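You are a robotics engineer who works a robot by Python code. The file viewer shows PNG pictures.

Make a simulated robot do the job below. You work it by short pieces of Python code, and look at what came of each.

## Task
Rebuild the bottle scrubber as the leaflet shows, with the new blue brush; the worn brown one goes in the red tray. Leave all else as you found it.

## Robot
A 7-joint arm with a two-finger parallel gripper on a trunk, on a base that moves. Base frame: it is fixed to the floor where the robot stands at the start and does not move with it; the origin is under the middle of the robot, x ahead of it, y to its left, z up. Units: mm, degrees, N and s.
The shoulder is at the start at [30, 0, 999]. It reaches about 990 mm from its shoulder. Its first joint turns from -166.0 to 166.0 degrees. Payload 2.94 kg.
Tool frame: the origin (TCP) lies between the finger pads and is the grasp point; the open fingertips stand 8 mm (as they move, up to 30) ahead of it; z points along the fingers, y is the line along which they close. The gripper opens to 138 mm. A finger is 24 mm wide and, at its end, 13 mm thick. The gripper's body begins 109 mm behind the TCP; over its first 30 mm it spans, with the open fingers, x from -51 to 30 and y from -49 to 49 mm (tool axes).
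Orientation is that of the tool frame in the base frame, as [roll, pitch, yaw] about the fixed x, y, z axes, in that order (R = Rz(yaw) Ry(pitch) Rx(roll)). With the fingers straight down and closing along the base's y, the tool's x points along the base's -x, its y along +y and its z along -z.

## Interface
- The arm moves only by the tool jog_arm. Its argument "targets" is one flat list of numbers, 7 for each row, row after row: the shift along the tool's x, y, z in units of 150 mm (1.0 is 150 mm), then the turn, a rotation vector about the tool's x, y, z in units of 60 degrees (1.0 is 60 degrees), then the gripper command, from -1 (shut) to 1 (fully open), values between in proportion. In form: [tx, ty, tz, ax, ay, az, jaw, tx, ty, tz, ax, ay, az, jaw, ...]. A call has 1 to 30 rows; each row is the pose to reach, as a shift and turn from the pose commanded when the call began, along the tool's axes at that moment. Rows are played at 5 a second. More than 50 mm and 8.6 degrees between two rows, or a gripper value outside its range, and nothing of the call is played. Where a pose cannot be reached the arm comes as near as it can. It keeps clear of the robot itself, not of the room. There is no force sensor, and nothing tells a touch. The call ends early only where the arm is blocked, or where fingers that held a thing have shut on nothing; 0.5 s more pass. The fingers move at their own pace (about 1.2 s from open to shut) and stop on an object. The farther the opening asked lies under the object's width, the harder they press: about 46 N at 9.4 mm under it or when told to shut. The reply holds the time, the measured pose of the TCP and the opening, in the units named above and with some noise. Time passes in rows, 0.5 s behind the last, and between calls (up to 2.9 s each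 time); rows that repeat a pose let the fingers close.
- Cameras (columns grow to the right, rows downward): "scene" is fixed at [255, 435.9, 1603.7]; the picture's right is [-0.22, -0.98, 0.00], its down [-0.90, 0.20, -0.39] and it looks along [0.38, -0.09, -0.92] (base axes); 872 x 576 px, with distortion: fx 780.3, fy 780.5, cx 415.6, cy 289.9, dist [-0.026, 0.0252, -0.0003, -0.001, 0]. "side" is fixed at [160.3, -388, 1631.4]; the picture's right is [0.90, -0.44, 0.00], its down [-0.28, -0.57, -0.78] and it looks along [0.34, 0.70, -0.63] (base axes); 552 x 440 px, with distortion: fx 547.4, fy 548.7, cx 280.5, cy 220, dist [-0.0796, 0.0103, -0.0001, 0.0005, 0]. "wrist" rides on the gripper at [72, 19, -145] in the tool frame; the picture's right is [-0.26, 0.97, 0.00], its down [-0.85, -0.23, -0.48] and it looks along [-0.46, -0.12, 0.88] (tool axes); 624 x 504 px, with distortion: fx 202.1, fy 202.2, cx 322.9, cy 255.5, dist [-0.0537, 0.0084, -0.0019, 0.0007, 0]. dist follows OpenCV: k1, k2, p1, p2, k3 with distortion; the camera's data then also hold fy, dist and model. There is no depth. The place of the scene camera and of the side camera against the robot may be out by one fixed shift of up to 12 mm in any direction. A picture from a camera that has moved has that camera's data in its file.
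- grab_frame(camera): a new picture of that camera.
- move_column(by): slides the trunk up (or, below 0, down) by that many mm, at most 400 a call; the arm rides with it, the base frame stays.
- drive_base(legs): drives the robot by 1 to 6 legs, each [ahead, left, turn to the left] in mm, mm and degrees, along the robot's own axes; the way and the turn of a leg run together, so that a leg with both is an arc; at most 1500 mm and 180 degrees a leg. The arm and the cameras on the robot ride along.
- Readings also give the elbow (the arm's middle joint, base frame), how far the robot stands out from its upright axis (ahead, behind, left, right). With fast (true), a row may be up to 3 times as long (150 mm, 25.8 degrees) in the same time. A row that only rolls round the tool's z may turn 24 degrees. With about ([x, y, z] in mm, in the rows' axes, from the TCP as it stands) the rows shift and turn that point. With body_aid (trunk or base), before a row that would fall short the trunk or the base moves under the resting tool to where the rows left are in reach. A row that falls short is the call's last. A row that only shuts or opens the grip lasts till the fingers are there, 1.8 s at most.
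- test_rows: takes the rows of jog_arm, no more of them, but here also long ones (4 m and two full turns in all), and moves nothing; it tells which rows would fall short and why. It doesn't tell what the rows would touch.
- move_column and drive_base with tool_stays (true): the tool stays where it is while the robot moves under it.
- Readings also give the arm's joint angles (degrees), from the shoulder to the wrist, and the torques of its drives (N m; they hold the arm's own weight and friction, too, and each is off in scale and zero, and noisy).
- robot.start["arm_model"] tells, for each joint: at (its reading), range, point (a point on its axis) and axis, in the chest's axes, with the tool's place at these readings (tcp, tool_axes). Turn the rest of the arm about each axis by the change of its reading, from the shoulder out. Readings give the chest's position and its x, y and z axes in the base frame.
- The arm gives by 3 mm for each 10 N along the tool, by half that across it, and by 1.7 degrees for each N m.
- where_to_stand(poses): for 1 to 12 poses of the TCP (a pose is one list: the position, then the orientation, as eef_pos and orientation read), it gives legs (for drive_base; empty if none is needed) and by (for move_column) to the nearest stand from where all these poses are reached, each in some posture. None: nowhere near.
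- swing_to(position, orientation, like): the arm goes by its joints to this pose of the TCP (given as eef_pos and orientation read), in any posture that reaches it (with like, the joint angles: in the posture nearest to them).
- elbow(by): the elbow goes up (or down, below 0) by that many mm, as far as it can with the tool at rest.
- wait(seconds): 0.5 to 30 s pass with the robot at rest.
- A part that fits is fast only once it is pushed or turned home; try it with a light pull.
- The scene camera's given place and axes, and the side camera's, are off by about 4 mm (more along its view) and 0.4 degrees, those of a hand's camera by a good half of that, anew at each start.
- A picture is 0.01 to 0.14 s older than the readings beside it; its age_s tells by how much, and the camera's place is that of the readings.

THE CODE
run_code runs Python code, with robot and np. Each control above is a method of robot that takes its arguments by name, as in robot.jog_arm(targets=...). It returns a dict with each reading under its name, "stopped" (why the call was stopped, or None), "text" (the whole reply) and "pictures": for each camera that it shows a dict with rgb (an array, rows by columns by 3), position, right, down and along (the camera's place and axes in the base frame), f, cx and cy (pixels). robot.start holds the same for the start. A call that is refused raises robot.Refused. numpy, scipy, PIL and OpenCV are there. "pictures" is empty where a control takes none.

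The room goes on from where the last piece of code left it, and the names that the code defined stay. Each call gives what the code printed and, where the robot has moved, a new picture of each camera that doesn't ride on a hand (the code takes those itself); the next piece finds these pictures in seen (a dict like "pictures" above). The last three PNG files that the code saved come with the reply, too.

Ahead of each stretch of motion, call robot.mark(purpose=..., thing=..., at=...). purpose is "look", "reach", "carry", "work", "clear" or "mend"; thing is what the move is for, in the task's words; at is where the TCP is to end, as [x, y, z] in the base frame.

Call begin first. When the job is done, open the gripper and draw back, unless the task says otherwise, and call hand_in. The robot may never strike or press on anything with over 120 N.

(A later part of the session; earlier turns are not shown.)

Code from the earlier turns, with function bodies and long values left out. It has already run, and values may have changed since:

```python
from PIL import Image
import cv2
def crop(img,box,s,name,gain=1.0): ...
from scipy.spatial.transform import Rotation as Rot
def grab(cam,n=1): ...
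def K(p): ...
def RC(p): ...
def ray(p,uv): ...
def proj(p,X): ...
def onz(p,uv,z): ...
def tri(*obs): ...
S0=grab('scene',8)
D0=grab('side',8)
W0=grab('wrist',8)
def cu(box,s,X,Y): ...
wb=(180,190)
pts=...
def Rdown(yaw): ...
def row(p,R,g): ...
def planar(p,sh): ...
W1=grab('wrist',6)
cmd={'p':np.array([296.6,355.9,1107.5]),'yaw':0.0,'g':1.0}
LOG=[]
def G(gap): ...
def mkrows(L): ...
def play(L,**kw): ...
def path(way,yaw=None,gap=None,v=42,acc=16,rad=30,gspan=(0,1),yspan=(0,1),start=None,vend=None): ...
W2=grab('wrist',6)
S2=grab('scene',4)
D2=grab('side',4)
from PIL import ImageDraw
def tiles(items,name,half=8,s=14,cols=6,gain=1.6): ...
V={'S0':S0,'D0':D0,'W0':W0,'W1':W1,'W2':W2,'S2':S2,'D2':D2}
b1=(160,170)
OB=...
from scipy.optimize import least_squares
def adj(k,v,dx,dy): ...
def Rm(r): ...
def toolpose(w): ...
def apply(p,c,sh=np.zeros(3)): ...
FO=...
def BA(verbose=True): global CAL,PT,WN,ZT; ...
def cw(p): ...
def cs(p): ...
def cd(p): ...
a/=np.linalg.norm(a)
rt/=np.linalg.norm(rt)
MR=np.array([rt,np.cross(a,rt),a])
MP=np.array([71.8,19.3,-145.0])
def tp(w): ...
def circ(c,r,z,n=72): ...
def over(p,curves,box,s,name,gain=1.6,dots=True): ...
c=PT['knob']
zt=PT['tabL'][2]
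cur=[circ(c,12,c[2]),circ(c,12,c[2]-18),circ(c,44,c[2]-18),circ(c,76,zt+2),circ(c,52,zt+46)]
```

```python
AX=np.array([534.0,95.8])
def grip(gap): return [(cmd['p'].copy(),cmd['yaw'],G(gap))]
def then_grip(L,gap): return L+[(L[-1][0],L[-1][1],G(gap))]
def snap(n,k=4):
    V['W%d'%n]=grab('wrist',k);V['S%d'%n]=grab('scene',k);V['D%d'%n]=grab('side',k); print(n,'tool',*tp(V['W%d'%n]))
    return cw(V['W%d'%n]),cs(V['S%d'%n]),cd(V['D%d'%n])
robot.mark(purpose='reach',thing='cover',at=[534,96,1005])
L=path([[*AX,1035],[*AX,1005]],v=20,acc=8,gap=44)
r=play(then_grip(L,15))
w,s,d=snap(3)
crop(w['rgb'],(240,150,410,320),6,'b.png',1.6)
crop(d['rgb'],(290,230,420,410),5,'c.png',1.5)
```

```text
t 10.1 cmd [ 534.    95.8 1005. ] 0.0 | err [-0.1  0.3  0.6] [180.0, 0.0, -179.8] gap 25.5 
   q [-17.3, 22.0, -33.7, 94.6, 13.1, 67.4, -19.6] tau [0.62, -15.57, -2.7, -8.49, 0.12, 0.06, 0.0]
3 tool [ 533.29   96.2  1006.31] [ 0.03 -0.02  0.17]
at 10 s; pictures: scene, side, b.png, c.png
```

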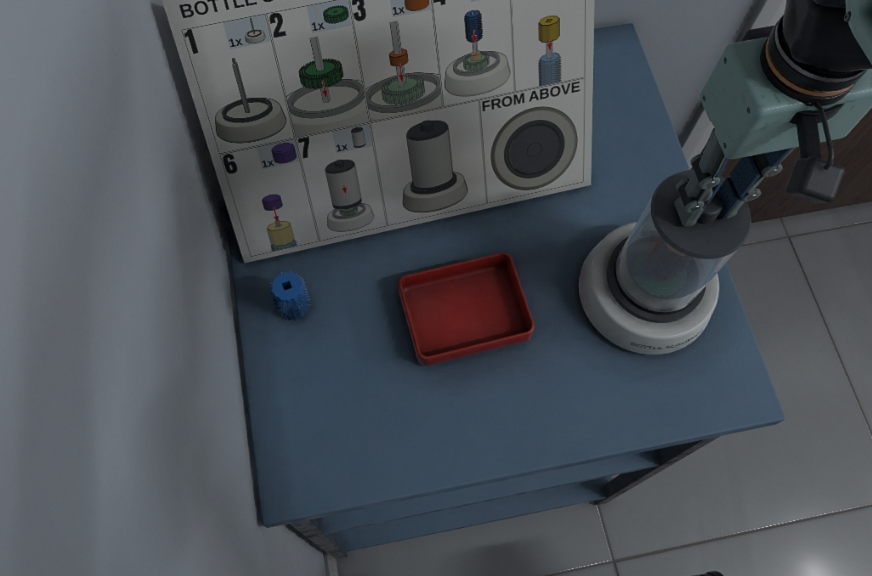

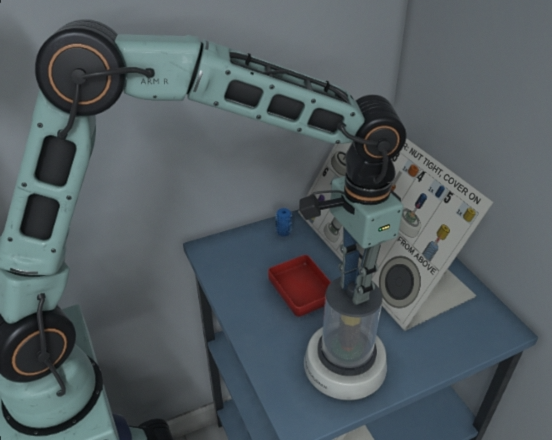

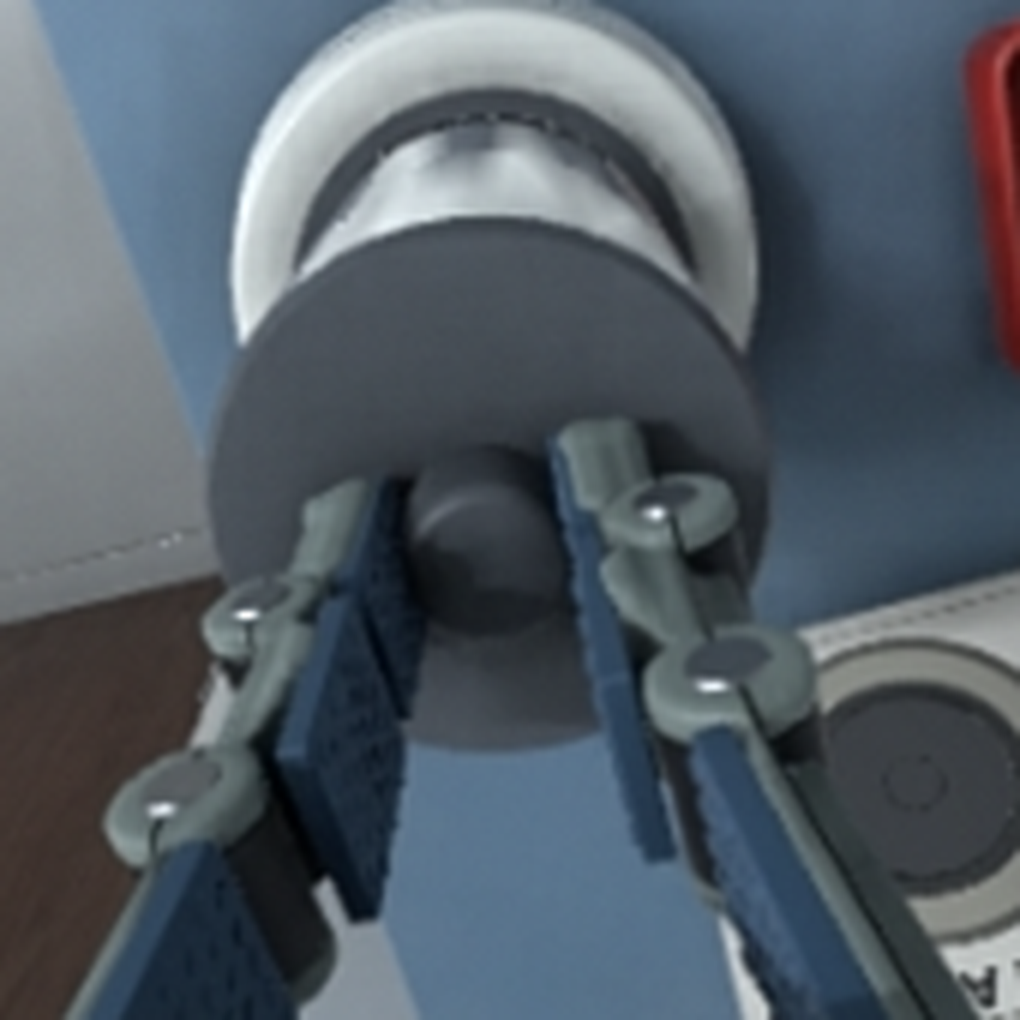

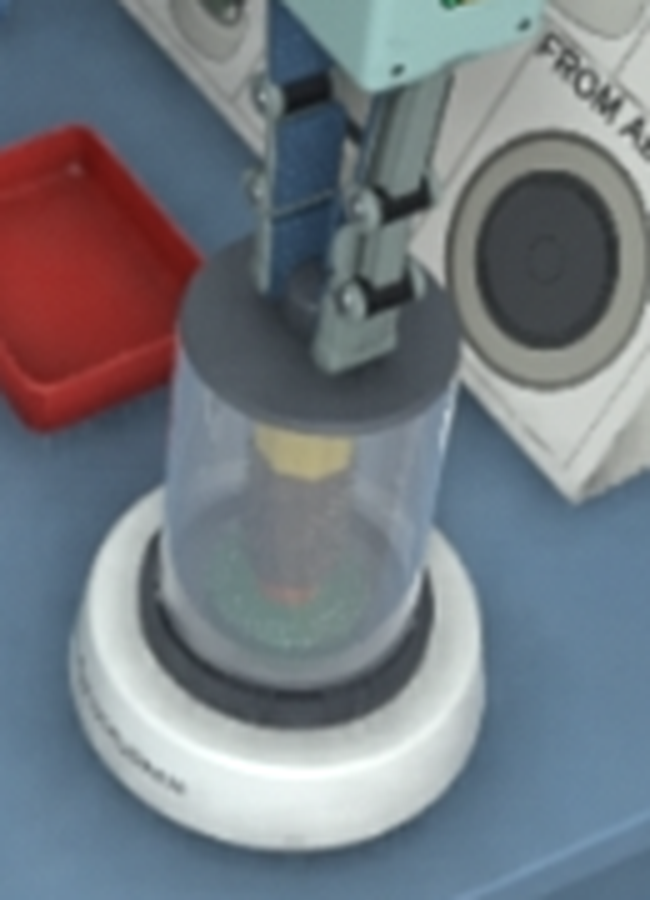

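```python
robot.mark(purpose='carry',thing='cover',at=[534,96,1172])
r=play(path([[*AX,1015]],v=5,acc=4))
if abs(r['eef_pos'][2]-1015)<2.2 and r['joint torques'][1]>-20 and not r['stopped']:
    r=play(path([[*AX,1172]],v=30,acc=10))
w,s,d=snap(4)
crop(s['rgb'],(560,100,800,370),4,'b.png',1.8)
crop(d['rgb'],(280,130,440,410),4,'c.png',1.5)
```

```text
t 11.0 cmd [ 534.    95.8 1015. ] 0.0 | err [-0.2 -0.2  1.6] [180.0, 0.0, -179.7] gap 25.5 
   q [-17.3, 21.5, -33.7, 93.5, 12.7, 68.9, -19.3] tau [0.04, -15.9, -2.63, -8.8, 0.06, 0.1, 0.03]
t 12.9 cmd [ 534.    95.8 1172. ] 0.0 | err [-0.7  0.5  1.2] [180.0, 0.0, -179.7] gap 25.5 
   q [-14.7, 19.2, -33.6, 70.2, 10.6, 93.6, -16.8] tau [1.17, -15.28, -2.04, -9.05, 0.12, 0.18, -0.07]
4 tool [ 534.47   96.51 1172.76] [ 0.06 -0.05  0.14]
at 13 s; pictures: scene, side, b.png, c.png
```

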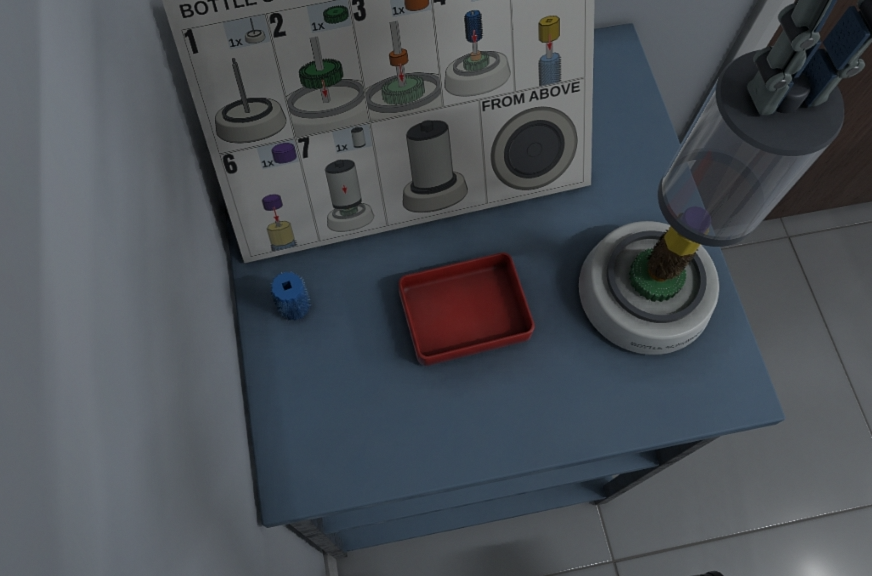

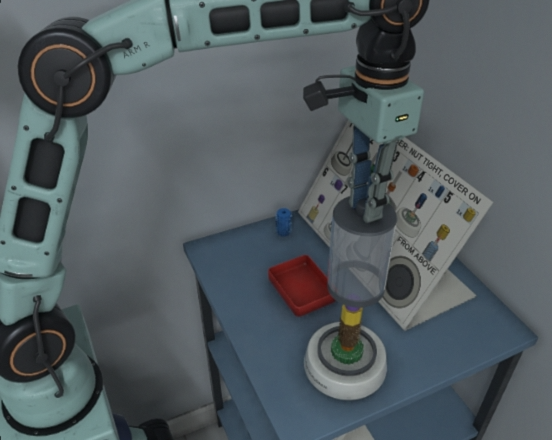

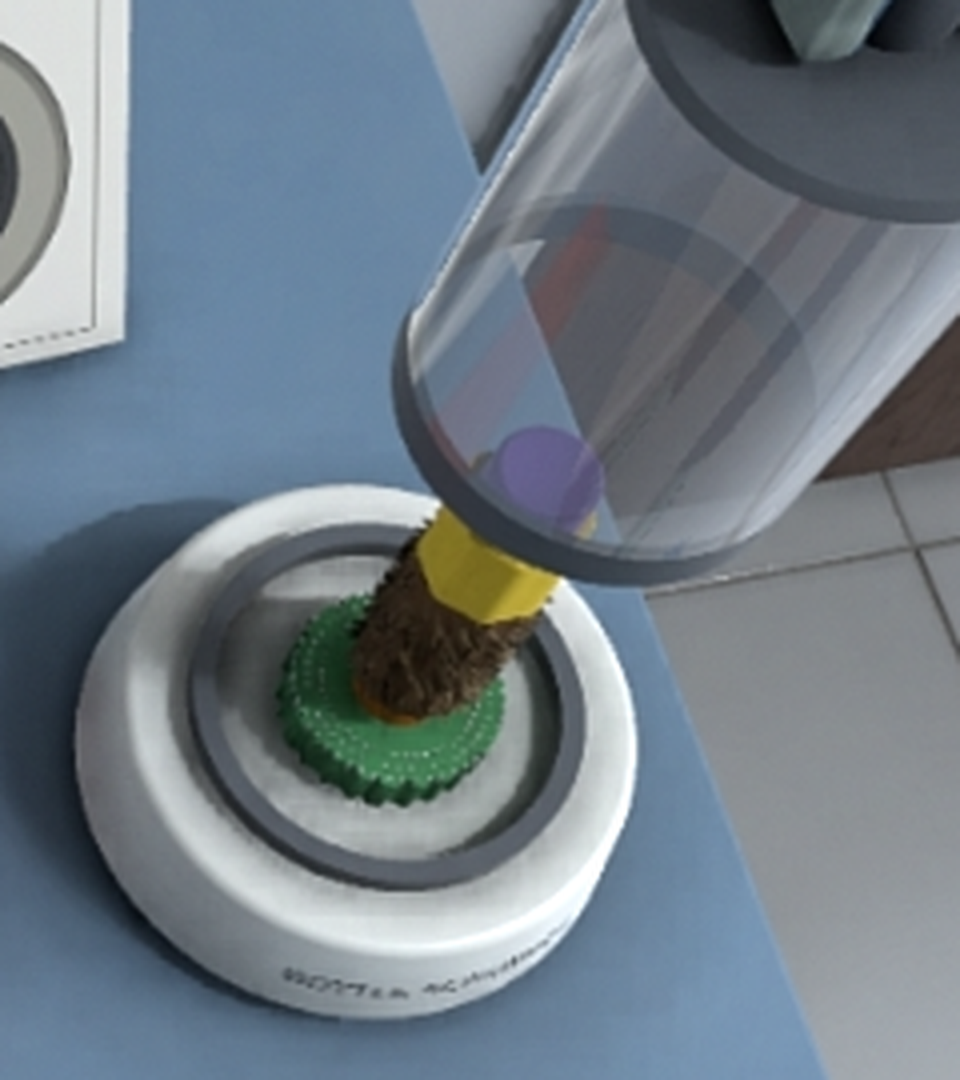

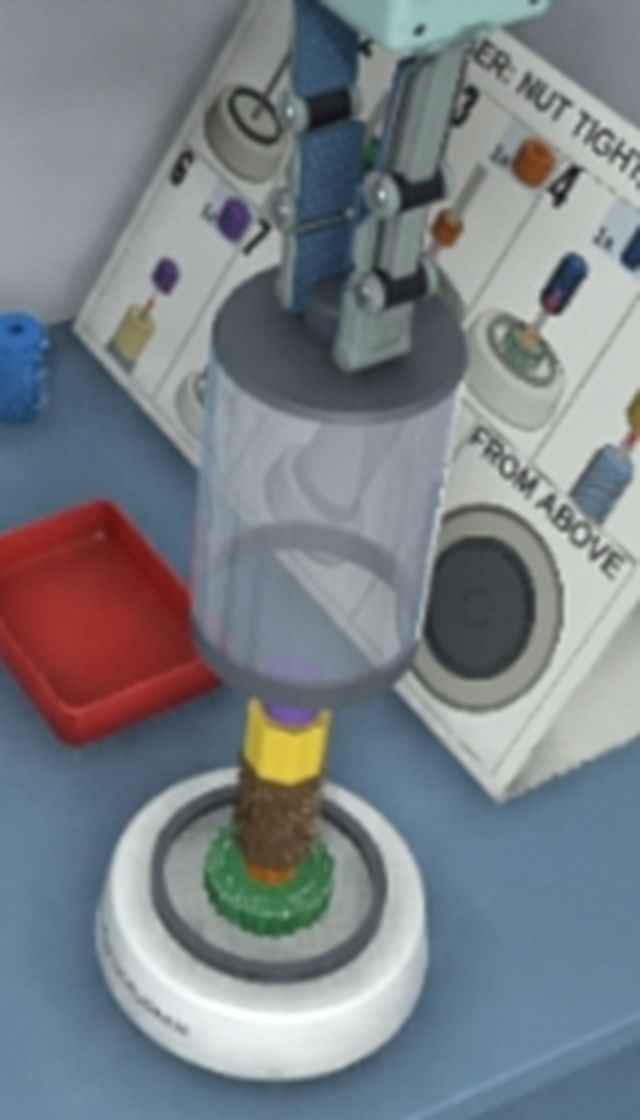

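```python
def onaxis(p,uv,c=None):
    c=AX if c is None else c; o,d=ray(p,uv); t=(np.array(c[:2])-o[:2])@d[:2]/(d[:2]@d[:2]); return o+t*d
print('nut top',onaxis(s,cu((560,100),4,550,474)),onaxis(d,cu((280,130),4,294,678)))
cur=[circ(AX,44,973+167),circ(AX,44,988),circ(AX,44,996),circ(AX,53,822),circ(AX,53,828),circ(AX,45.5,828)]
over(s,cur,(560,30,860,370),3.5,'a.png',1.8);over(d,cur,(280,180,420,410),6,'b.png',1.4)
for uv in [(399,279),(512,252),(534,329),(421,361)]: print('tray',onz(s,uv,806))
```

```text
nut top [534.14  95.91 961.37] [534.63  95.32 960.81]
tray [599.47 367.23 806.  ]
tray [604.97 235.95 806.  ]
tray [510.79 236.66 806.  ]
tray [501.51 363.92 806.  ]
at 13 s; pictures: a.png, b.png
```

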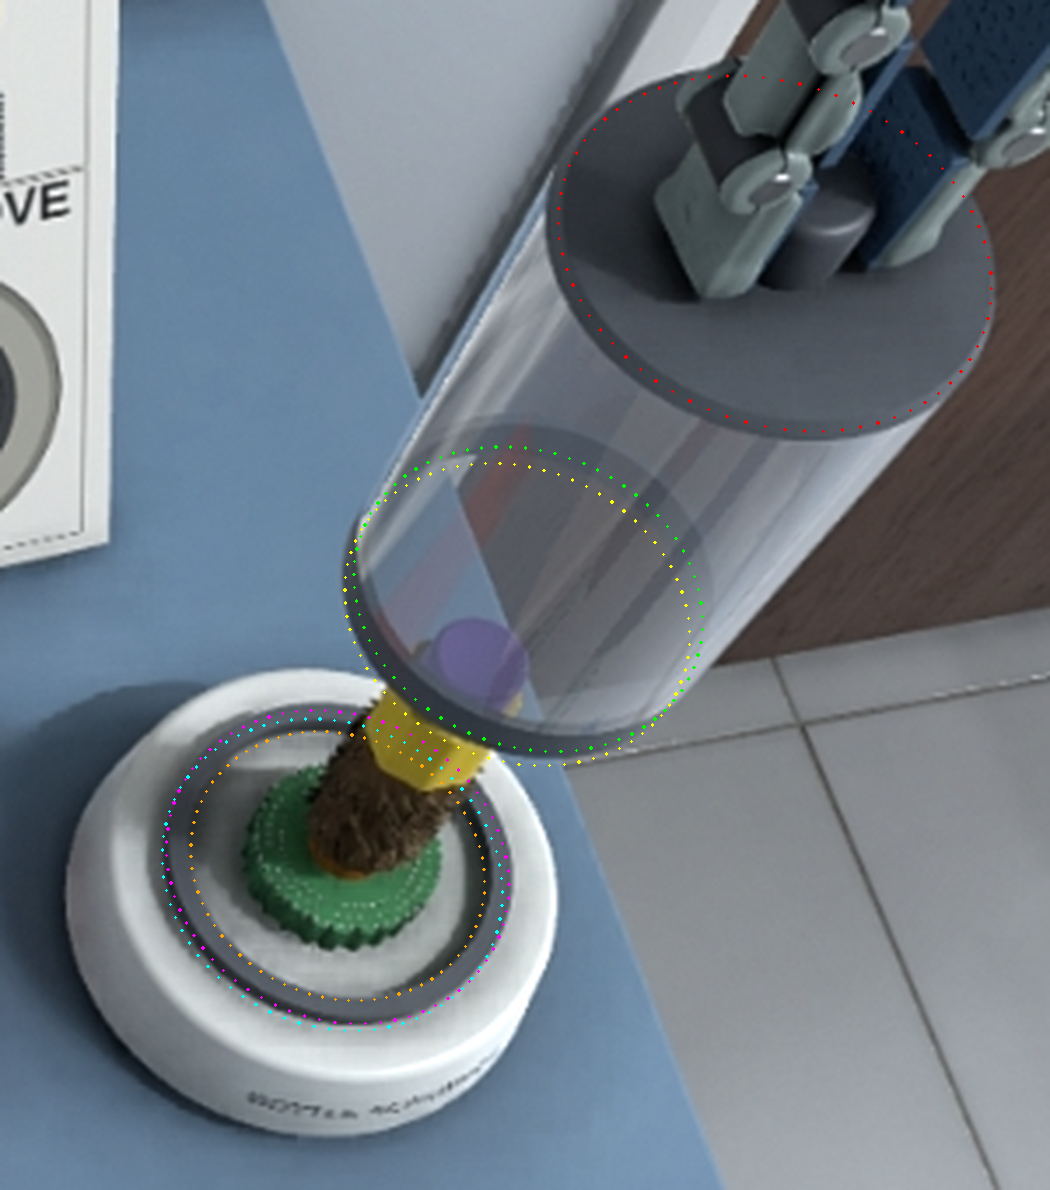

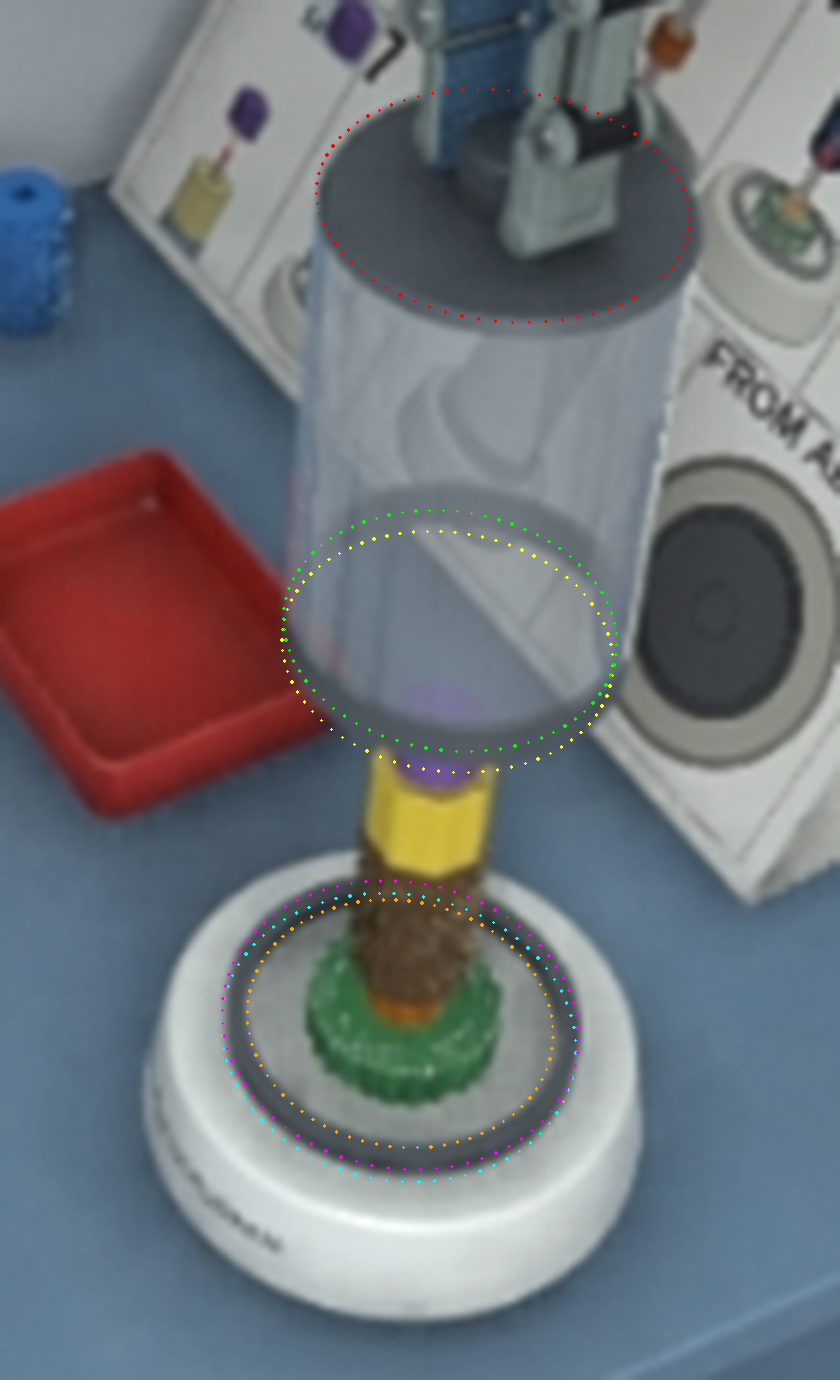

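```python
CV=np.array([436.,388.])
robot.mark(purpose='carry',thing='cover',at=[436,388,960])
r=play(path([[500,195,1172],[*CV,1050],[*CV,961]],yaw=-90,v=42,acc=10,rad=45,yspan=(0,0.85)))
w,s,d=snap(5)
over(d,[circ(CV,44.5,776),circ(CV,44.5,786),circ(CV,44,929)],(180,160,300,330),7,'b.png',1.5)
crop(w['rgb'],(240,150,410,320),6,'c.png',1.6)
```

```text
t 16.0 cmd [436. 388. 961.] -90.0 | err [-0.4 -0.3  1. ] [-179.7, -0.4, 90.1] gap 25.5 
   q [-55.7, 17.3, -31.0, 108.1, 11.0, 57.5, 109.7] tau [0.18, -14.84, -1.83, -8.32, 0.13, -0.03, -0.09]
5 tool [436.03 386.75 961.66] [  0.45   0.3  -89.77]
at 16 s; pictures: scene, side, b.png, c.png
```

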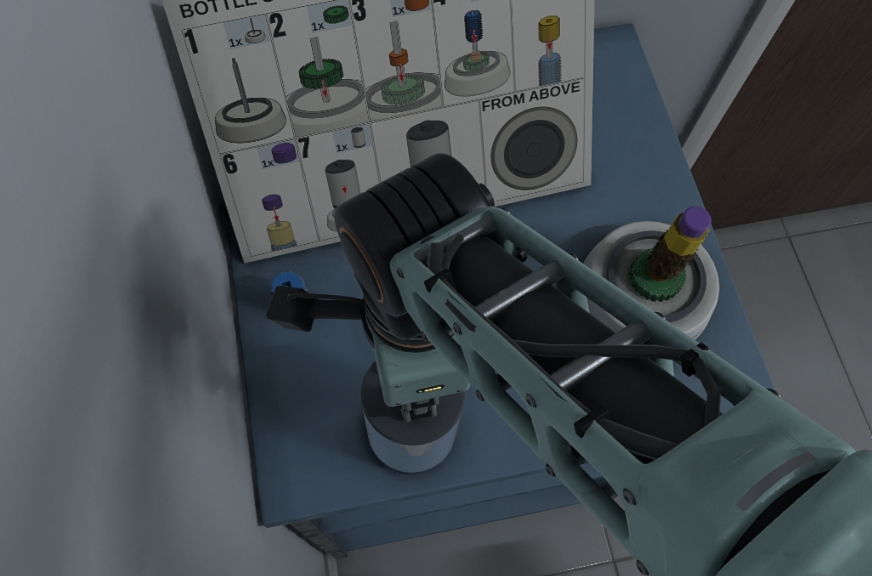

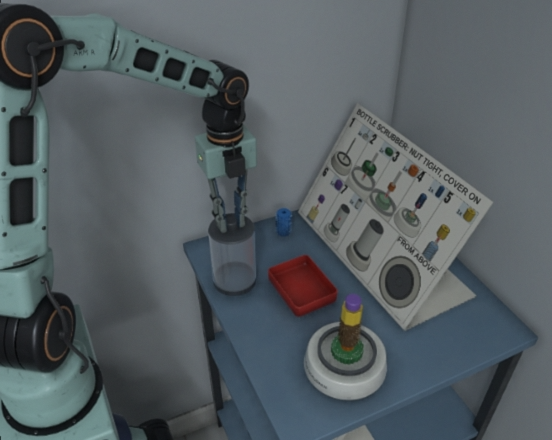

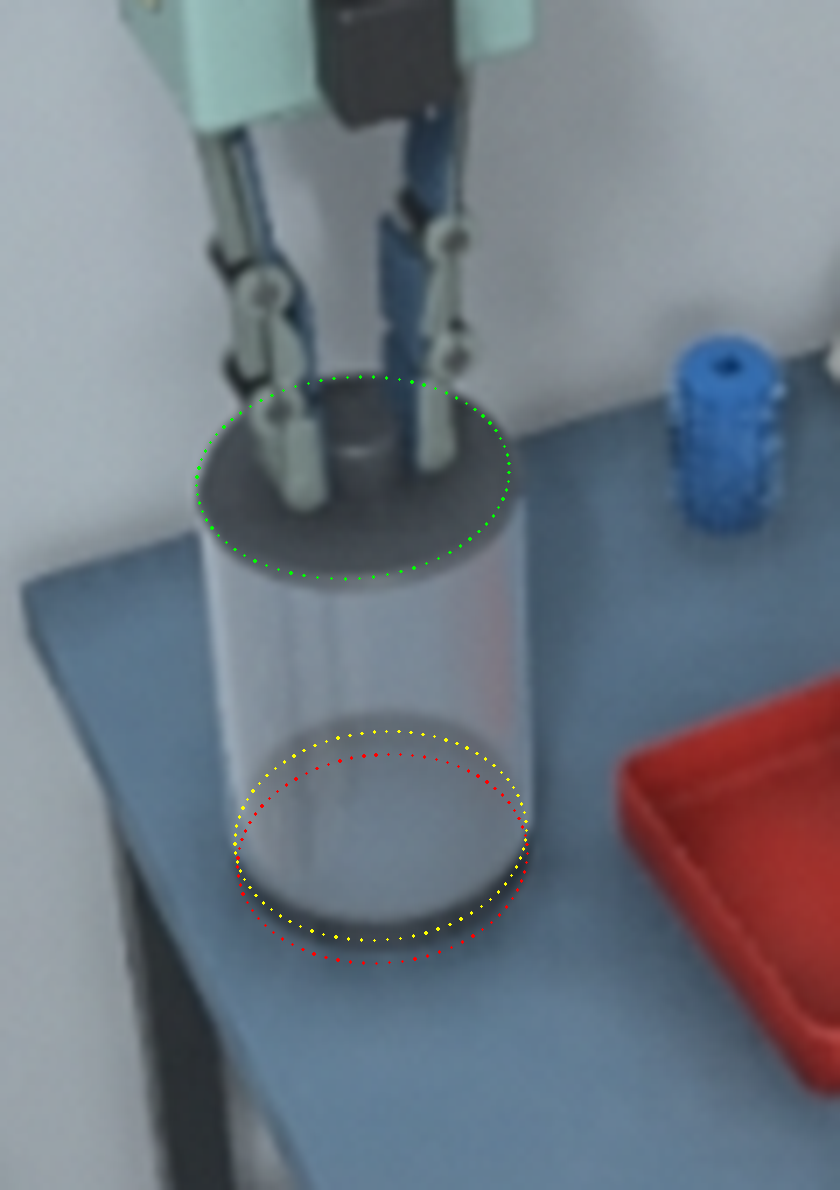

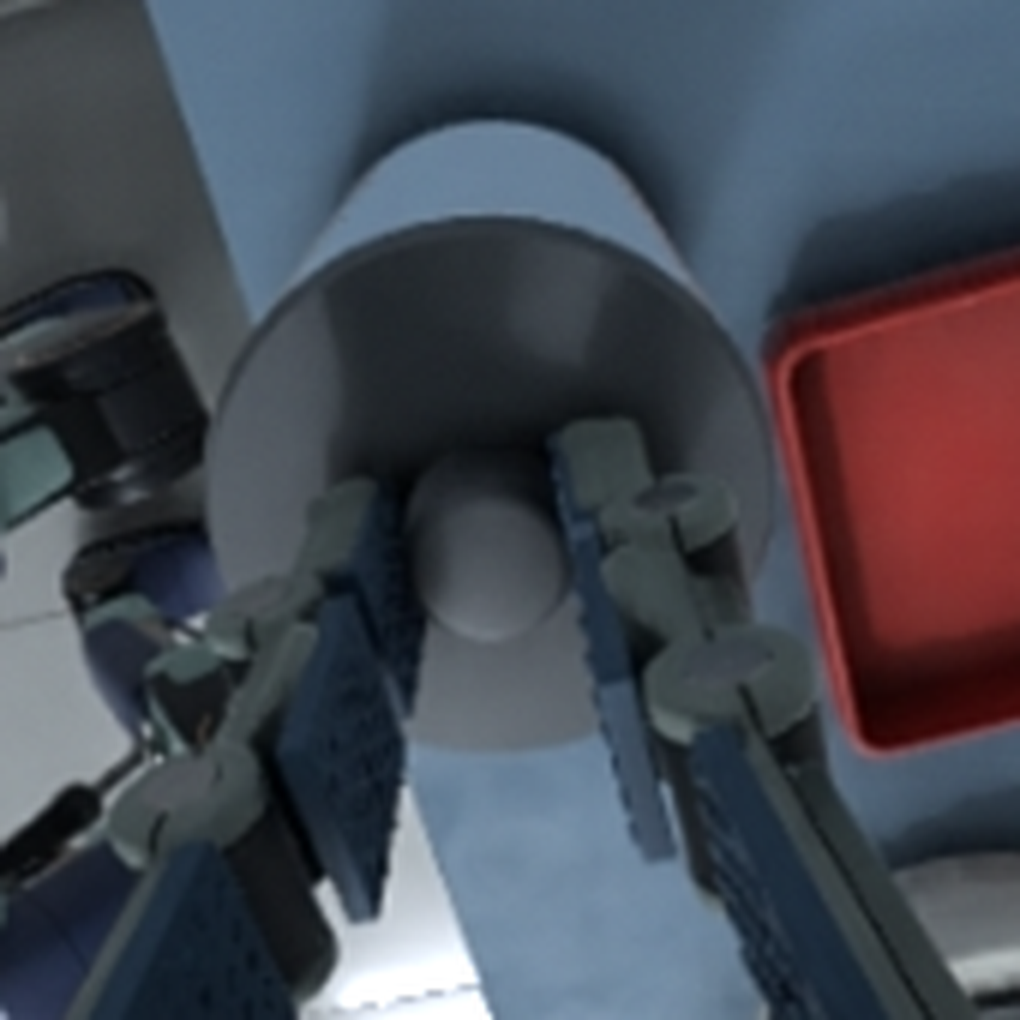

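```python
def cam(v): return {'W':cw,'S':cs,'D':cd}[v[0]](V[v])
def inview(v,X,m=6):
    p=cam(v); uv=proj(p,X)[0]; c=RC(p)@(X-p['position']); h,wd=p['rgb'].shape[:2]
    return c[2]>0 and m<uv[0]<wd-m and m<uv[1]<h-m
it=[(k+' W5',V['W5'],proj(cam('W5'),PT[k])[0]) for k in PT if k!='knob' and inview('W5',PT[k])]
tiles(it,'a.png')
crop(w['rgb'],(0,0,624,504),2,'c.png',1.6)
over(s,[circ(AX,13,961),circ(AX,13,945),circ(AX,17,945),circ(AX,17,913)],(620,195,730,315),10,'b.png',1.9)
```

```text
at 16 s; pictures: a.png, c.png, b.png
```

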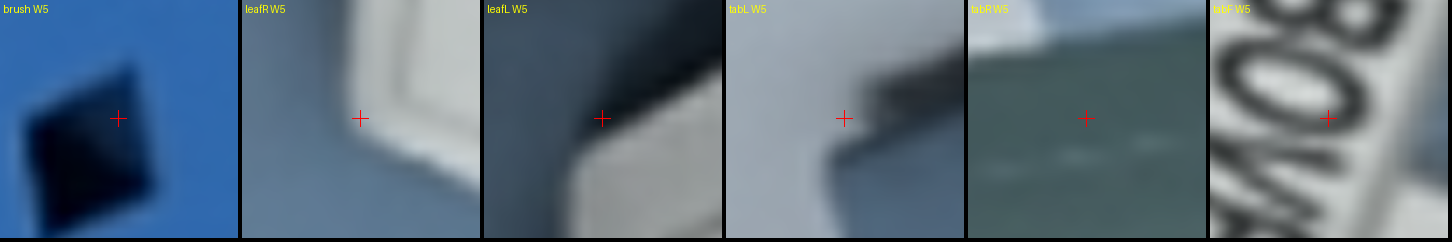

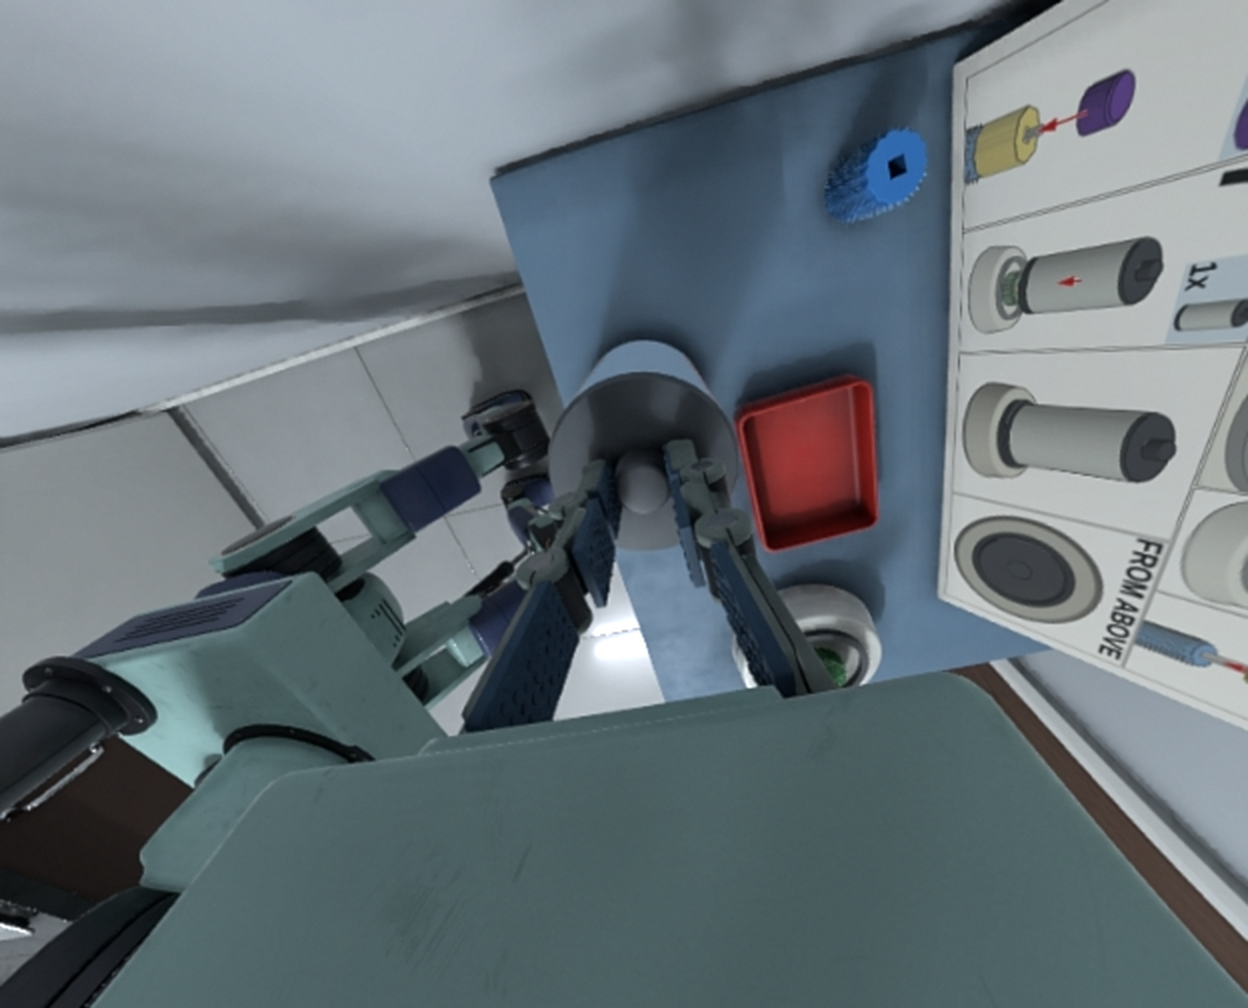

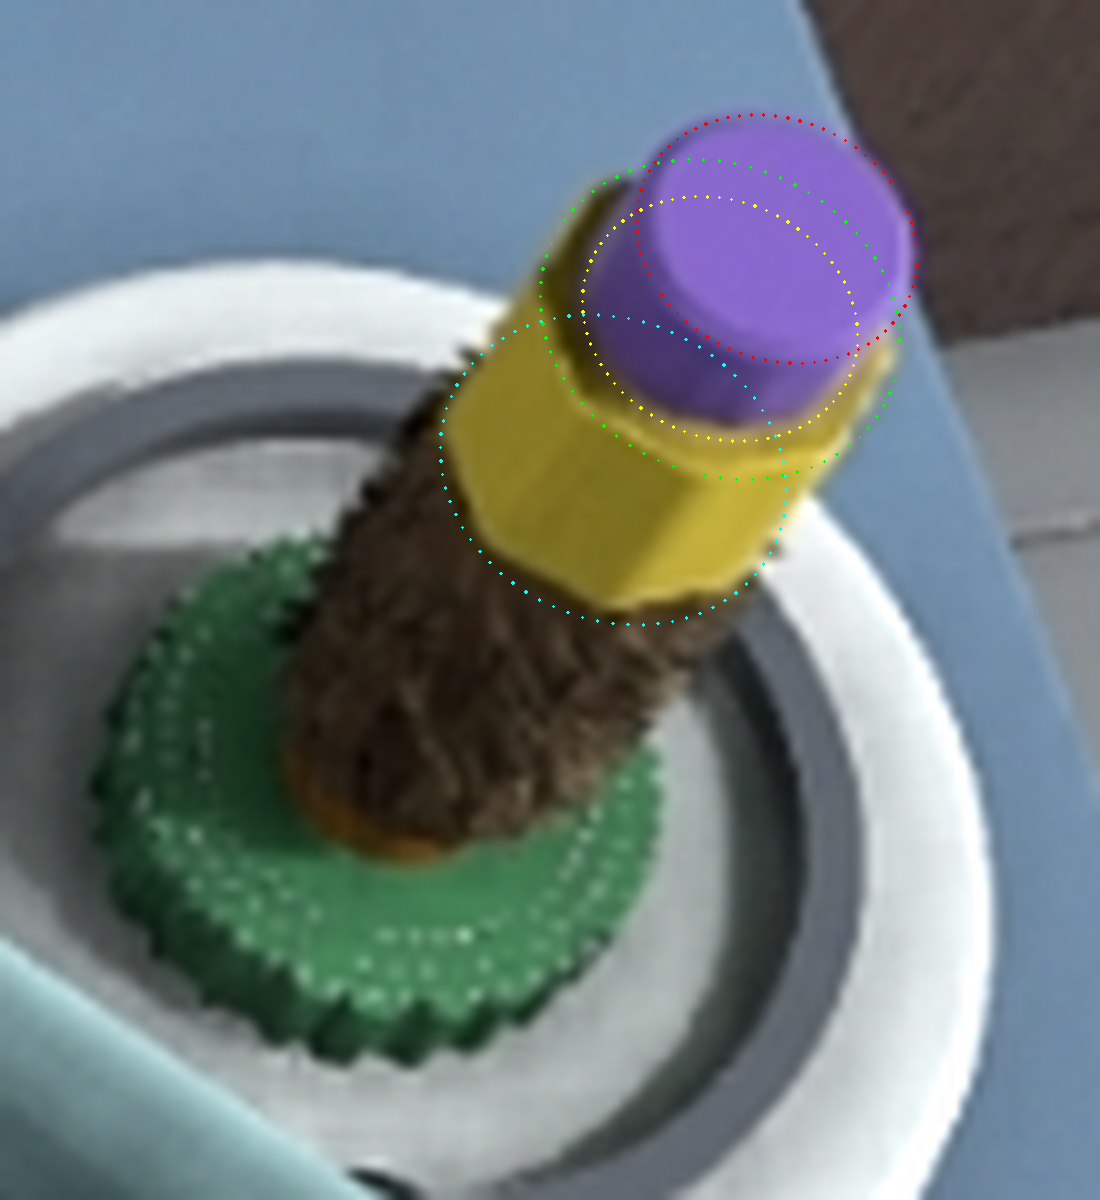

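```python
for k,dx,dy in [('brush',-28,35),('leafR',-15,14),('leafL',-32,36),('tabL',-22,34)]:
    OB[k]['W5']=tuple(proj(cam('W5'),PT[k])[0]); adj(k,'W5',dx,dy)
BA()
s=cam('S5');d=cam('D5')
print(tri((s,cu((620,195),10,779,228)),(d,cu((280,130),4,294,678))))
r=play(path([[*CV,958]],v=3,acc=3))
print(tp(grab('wrist')))
```

```text
leafL W2 [-0.61 -0.18]
knob W2 [-0.16  0.67]
f S2 1 -1 [-0.6  -0.57]
f W1 -1 1 [0.44 2.13]
cost 21.955090757917272 cal [ 2.06 -8.62 -6.44  0.43 -1.45 -0.6   0.41 -0.17  0.41 -0.62  1.42  1.51
  0.29  0.   -0.11  2.57  0.42 -0.09 -0.    0.14  0.17 11.48  0.41] {'z138': np.float64(7.307025275667501), 'z56': np.float64(27.587802634495077)}
brush [601.88 487.05 838.16] [0.77 0.7  2.49]
leafR [680.22 113.4  782.08] [1.05 0.85 2.57]
leafL [664.89 535.55 782.36] [1.  0.9 2.6]
tabL [373.64 556.02 777.13] [0.72 0.81 2.46]
tabR [362.27  -7.15 776.97] [0.79 1.03 2.48]
tabF [910.4  -17.84 777.18] [1.85 1.32 2.5 ]
knob [533.36  95.56 990.86] [0.69 0.56 2.34]
(array([533.86,  95.38, 960.87]), [np.float64(0.19800042009439162), np.float64(0.19800042009454746)])
t 16.8 cmd [436. 388. 958.] -90.0 | err [0.3 0.5 3.7] [-179.9, -0.1, 90.1] gap 25.5 
   q [-55.9, 17.5, -31.0, 108.1, 10.7, 57.2, 110.1] tau [-0.14, -13.17, -2.08, -7.01, 0.01, -0.14, 0.03]
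(array([436.85, 387.13, 961.16]), array([ -0.04,  -0.01, -89.82]))
at 17 s; pictures: scene, side
```

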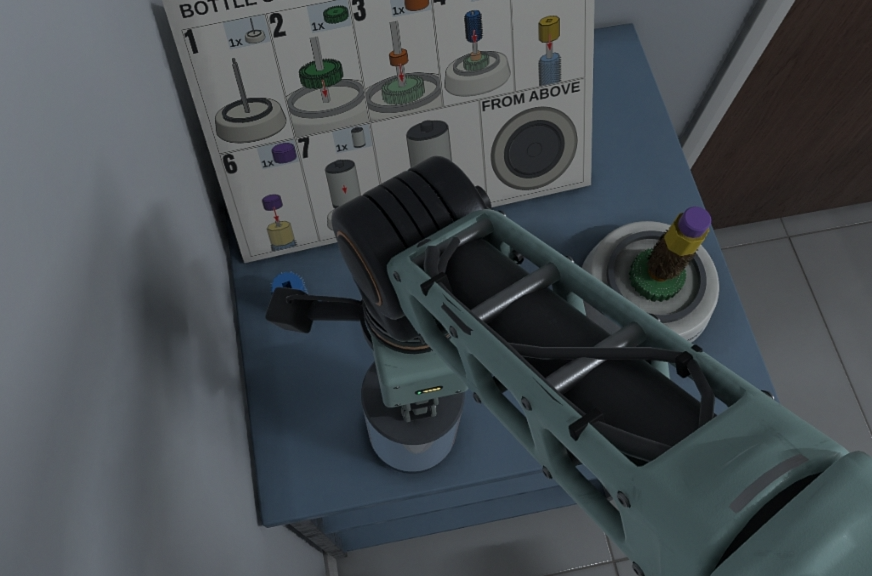

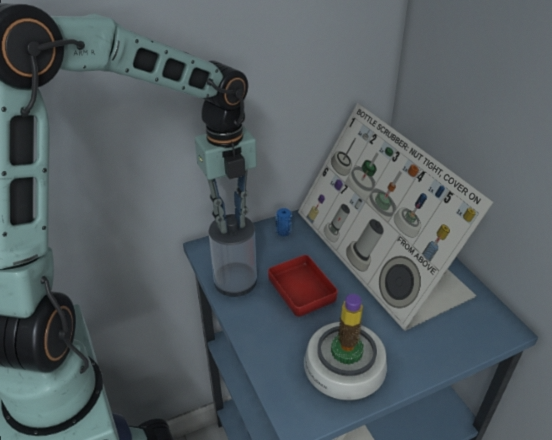

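```python
robot.mark(purpose='clear',thing='cover',at=[436,388,960])
r=play([(np.array([*CV,960.3]),-90,G(27)),(np.array([*CV,960.3]),-90,G(44))])
AX=np.array([533.6,95.6])
robot.mark(purpose='reach',thing='nut',at=[533.6,95.6,1004])
r=play(path([[*CV,1025],[*AX,1035],[*AX,1004]],yaw=-176,v=42,acc=12,rad=[35,18],yspan=(0.08,0.95)))
print(r['text'])
w,s,d=snap(6)
over(w,[circ(AX,13,961),circ(AX,13,947),circ(AX,53,828)],(260,150,390,290),7,'c.png',1.6)
crop(w['rgb'],(0,0,624,504),2,'b.png',1.6)
it=[(k+' W6',V['W6'],proj(cam('W6'),PT[k])[0]) for k in PT if k!='knob' and inview('W6',PT[k])]
tiles(it,'a.png')
```

```text
t 17.5 cmd [436.  388.  960.3] -90 | err [1.  0.8 1.4] [180.0, 0.0, 90.1] gap 43.4 
   q [-56.0, 17.4, -31.1, 108.1, 10.5, 57.3, 110.3] tau [0.05, -13.81, -2.3, -8.34, 0.13, 0.08, -0.03]
t 20.6 cmd [ 533.6   95.6 1004. ] -176.0 | err [ 0.3 -0.7 -0.3] [-179.8, -0.2, 4.0] gap 43.4 
   q [-30.9, 27.7, -53.8, 94.6, 23.8, 69.9, 147.8] tau [-0.15, -15.04, -3.91, -7.74, 0.02, -0.07, -0.04]
time: 20.6
eef_pos: [533.9, 94.9, 1003.7]
orientation: [-179.8, -0.2, 4.0]
finger_gap: 43.4
joint angles: [-30.9, 27.7, -53.8, 94.6, 23.8, 69.9, 147.8]
joint torques: [-0.15, -15.04, -3.91, -7.74, 0.02, -0.07, -0.04]
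elbow: [227.0, 243.6, 1368.0]
joints allow a turn about the tool's z of: [50.0, -340.0]
trunk travel left (down, up): [-279.0, 175.0]
robot x, y, heading: [21.9, 167.0, -0.2]
stands out: [607.0, 283.0, 301.0, 283.0]
chest position: [24.8, 170.5, 1058.9]
chest axes: [[1.0, 0.0, 0.0], [0.0, 1.0, 0.0], [0.0, 0.0, 1.0]]
6 tool [ 532.83   95.43 1005.48] [   0.3     0.08 -175.95]
at 21 s; pictures: scene, side, c.png, b.png, a.png
```

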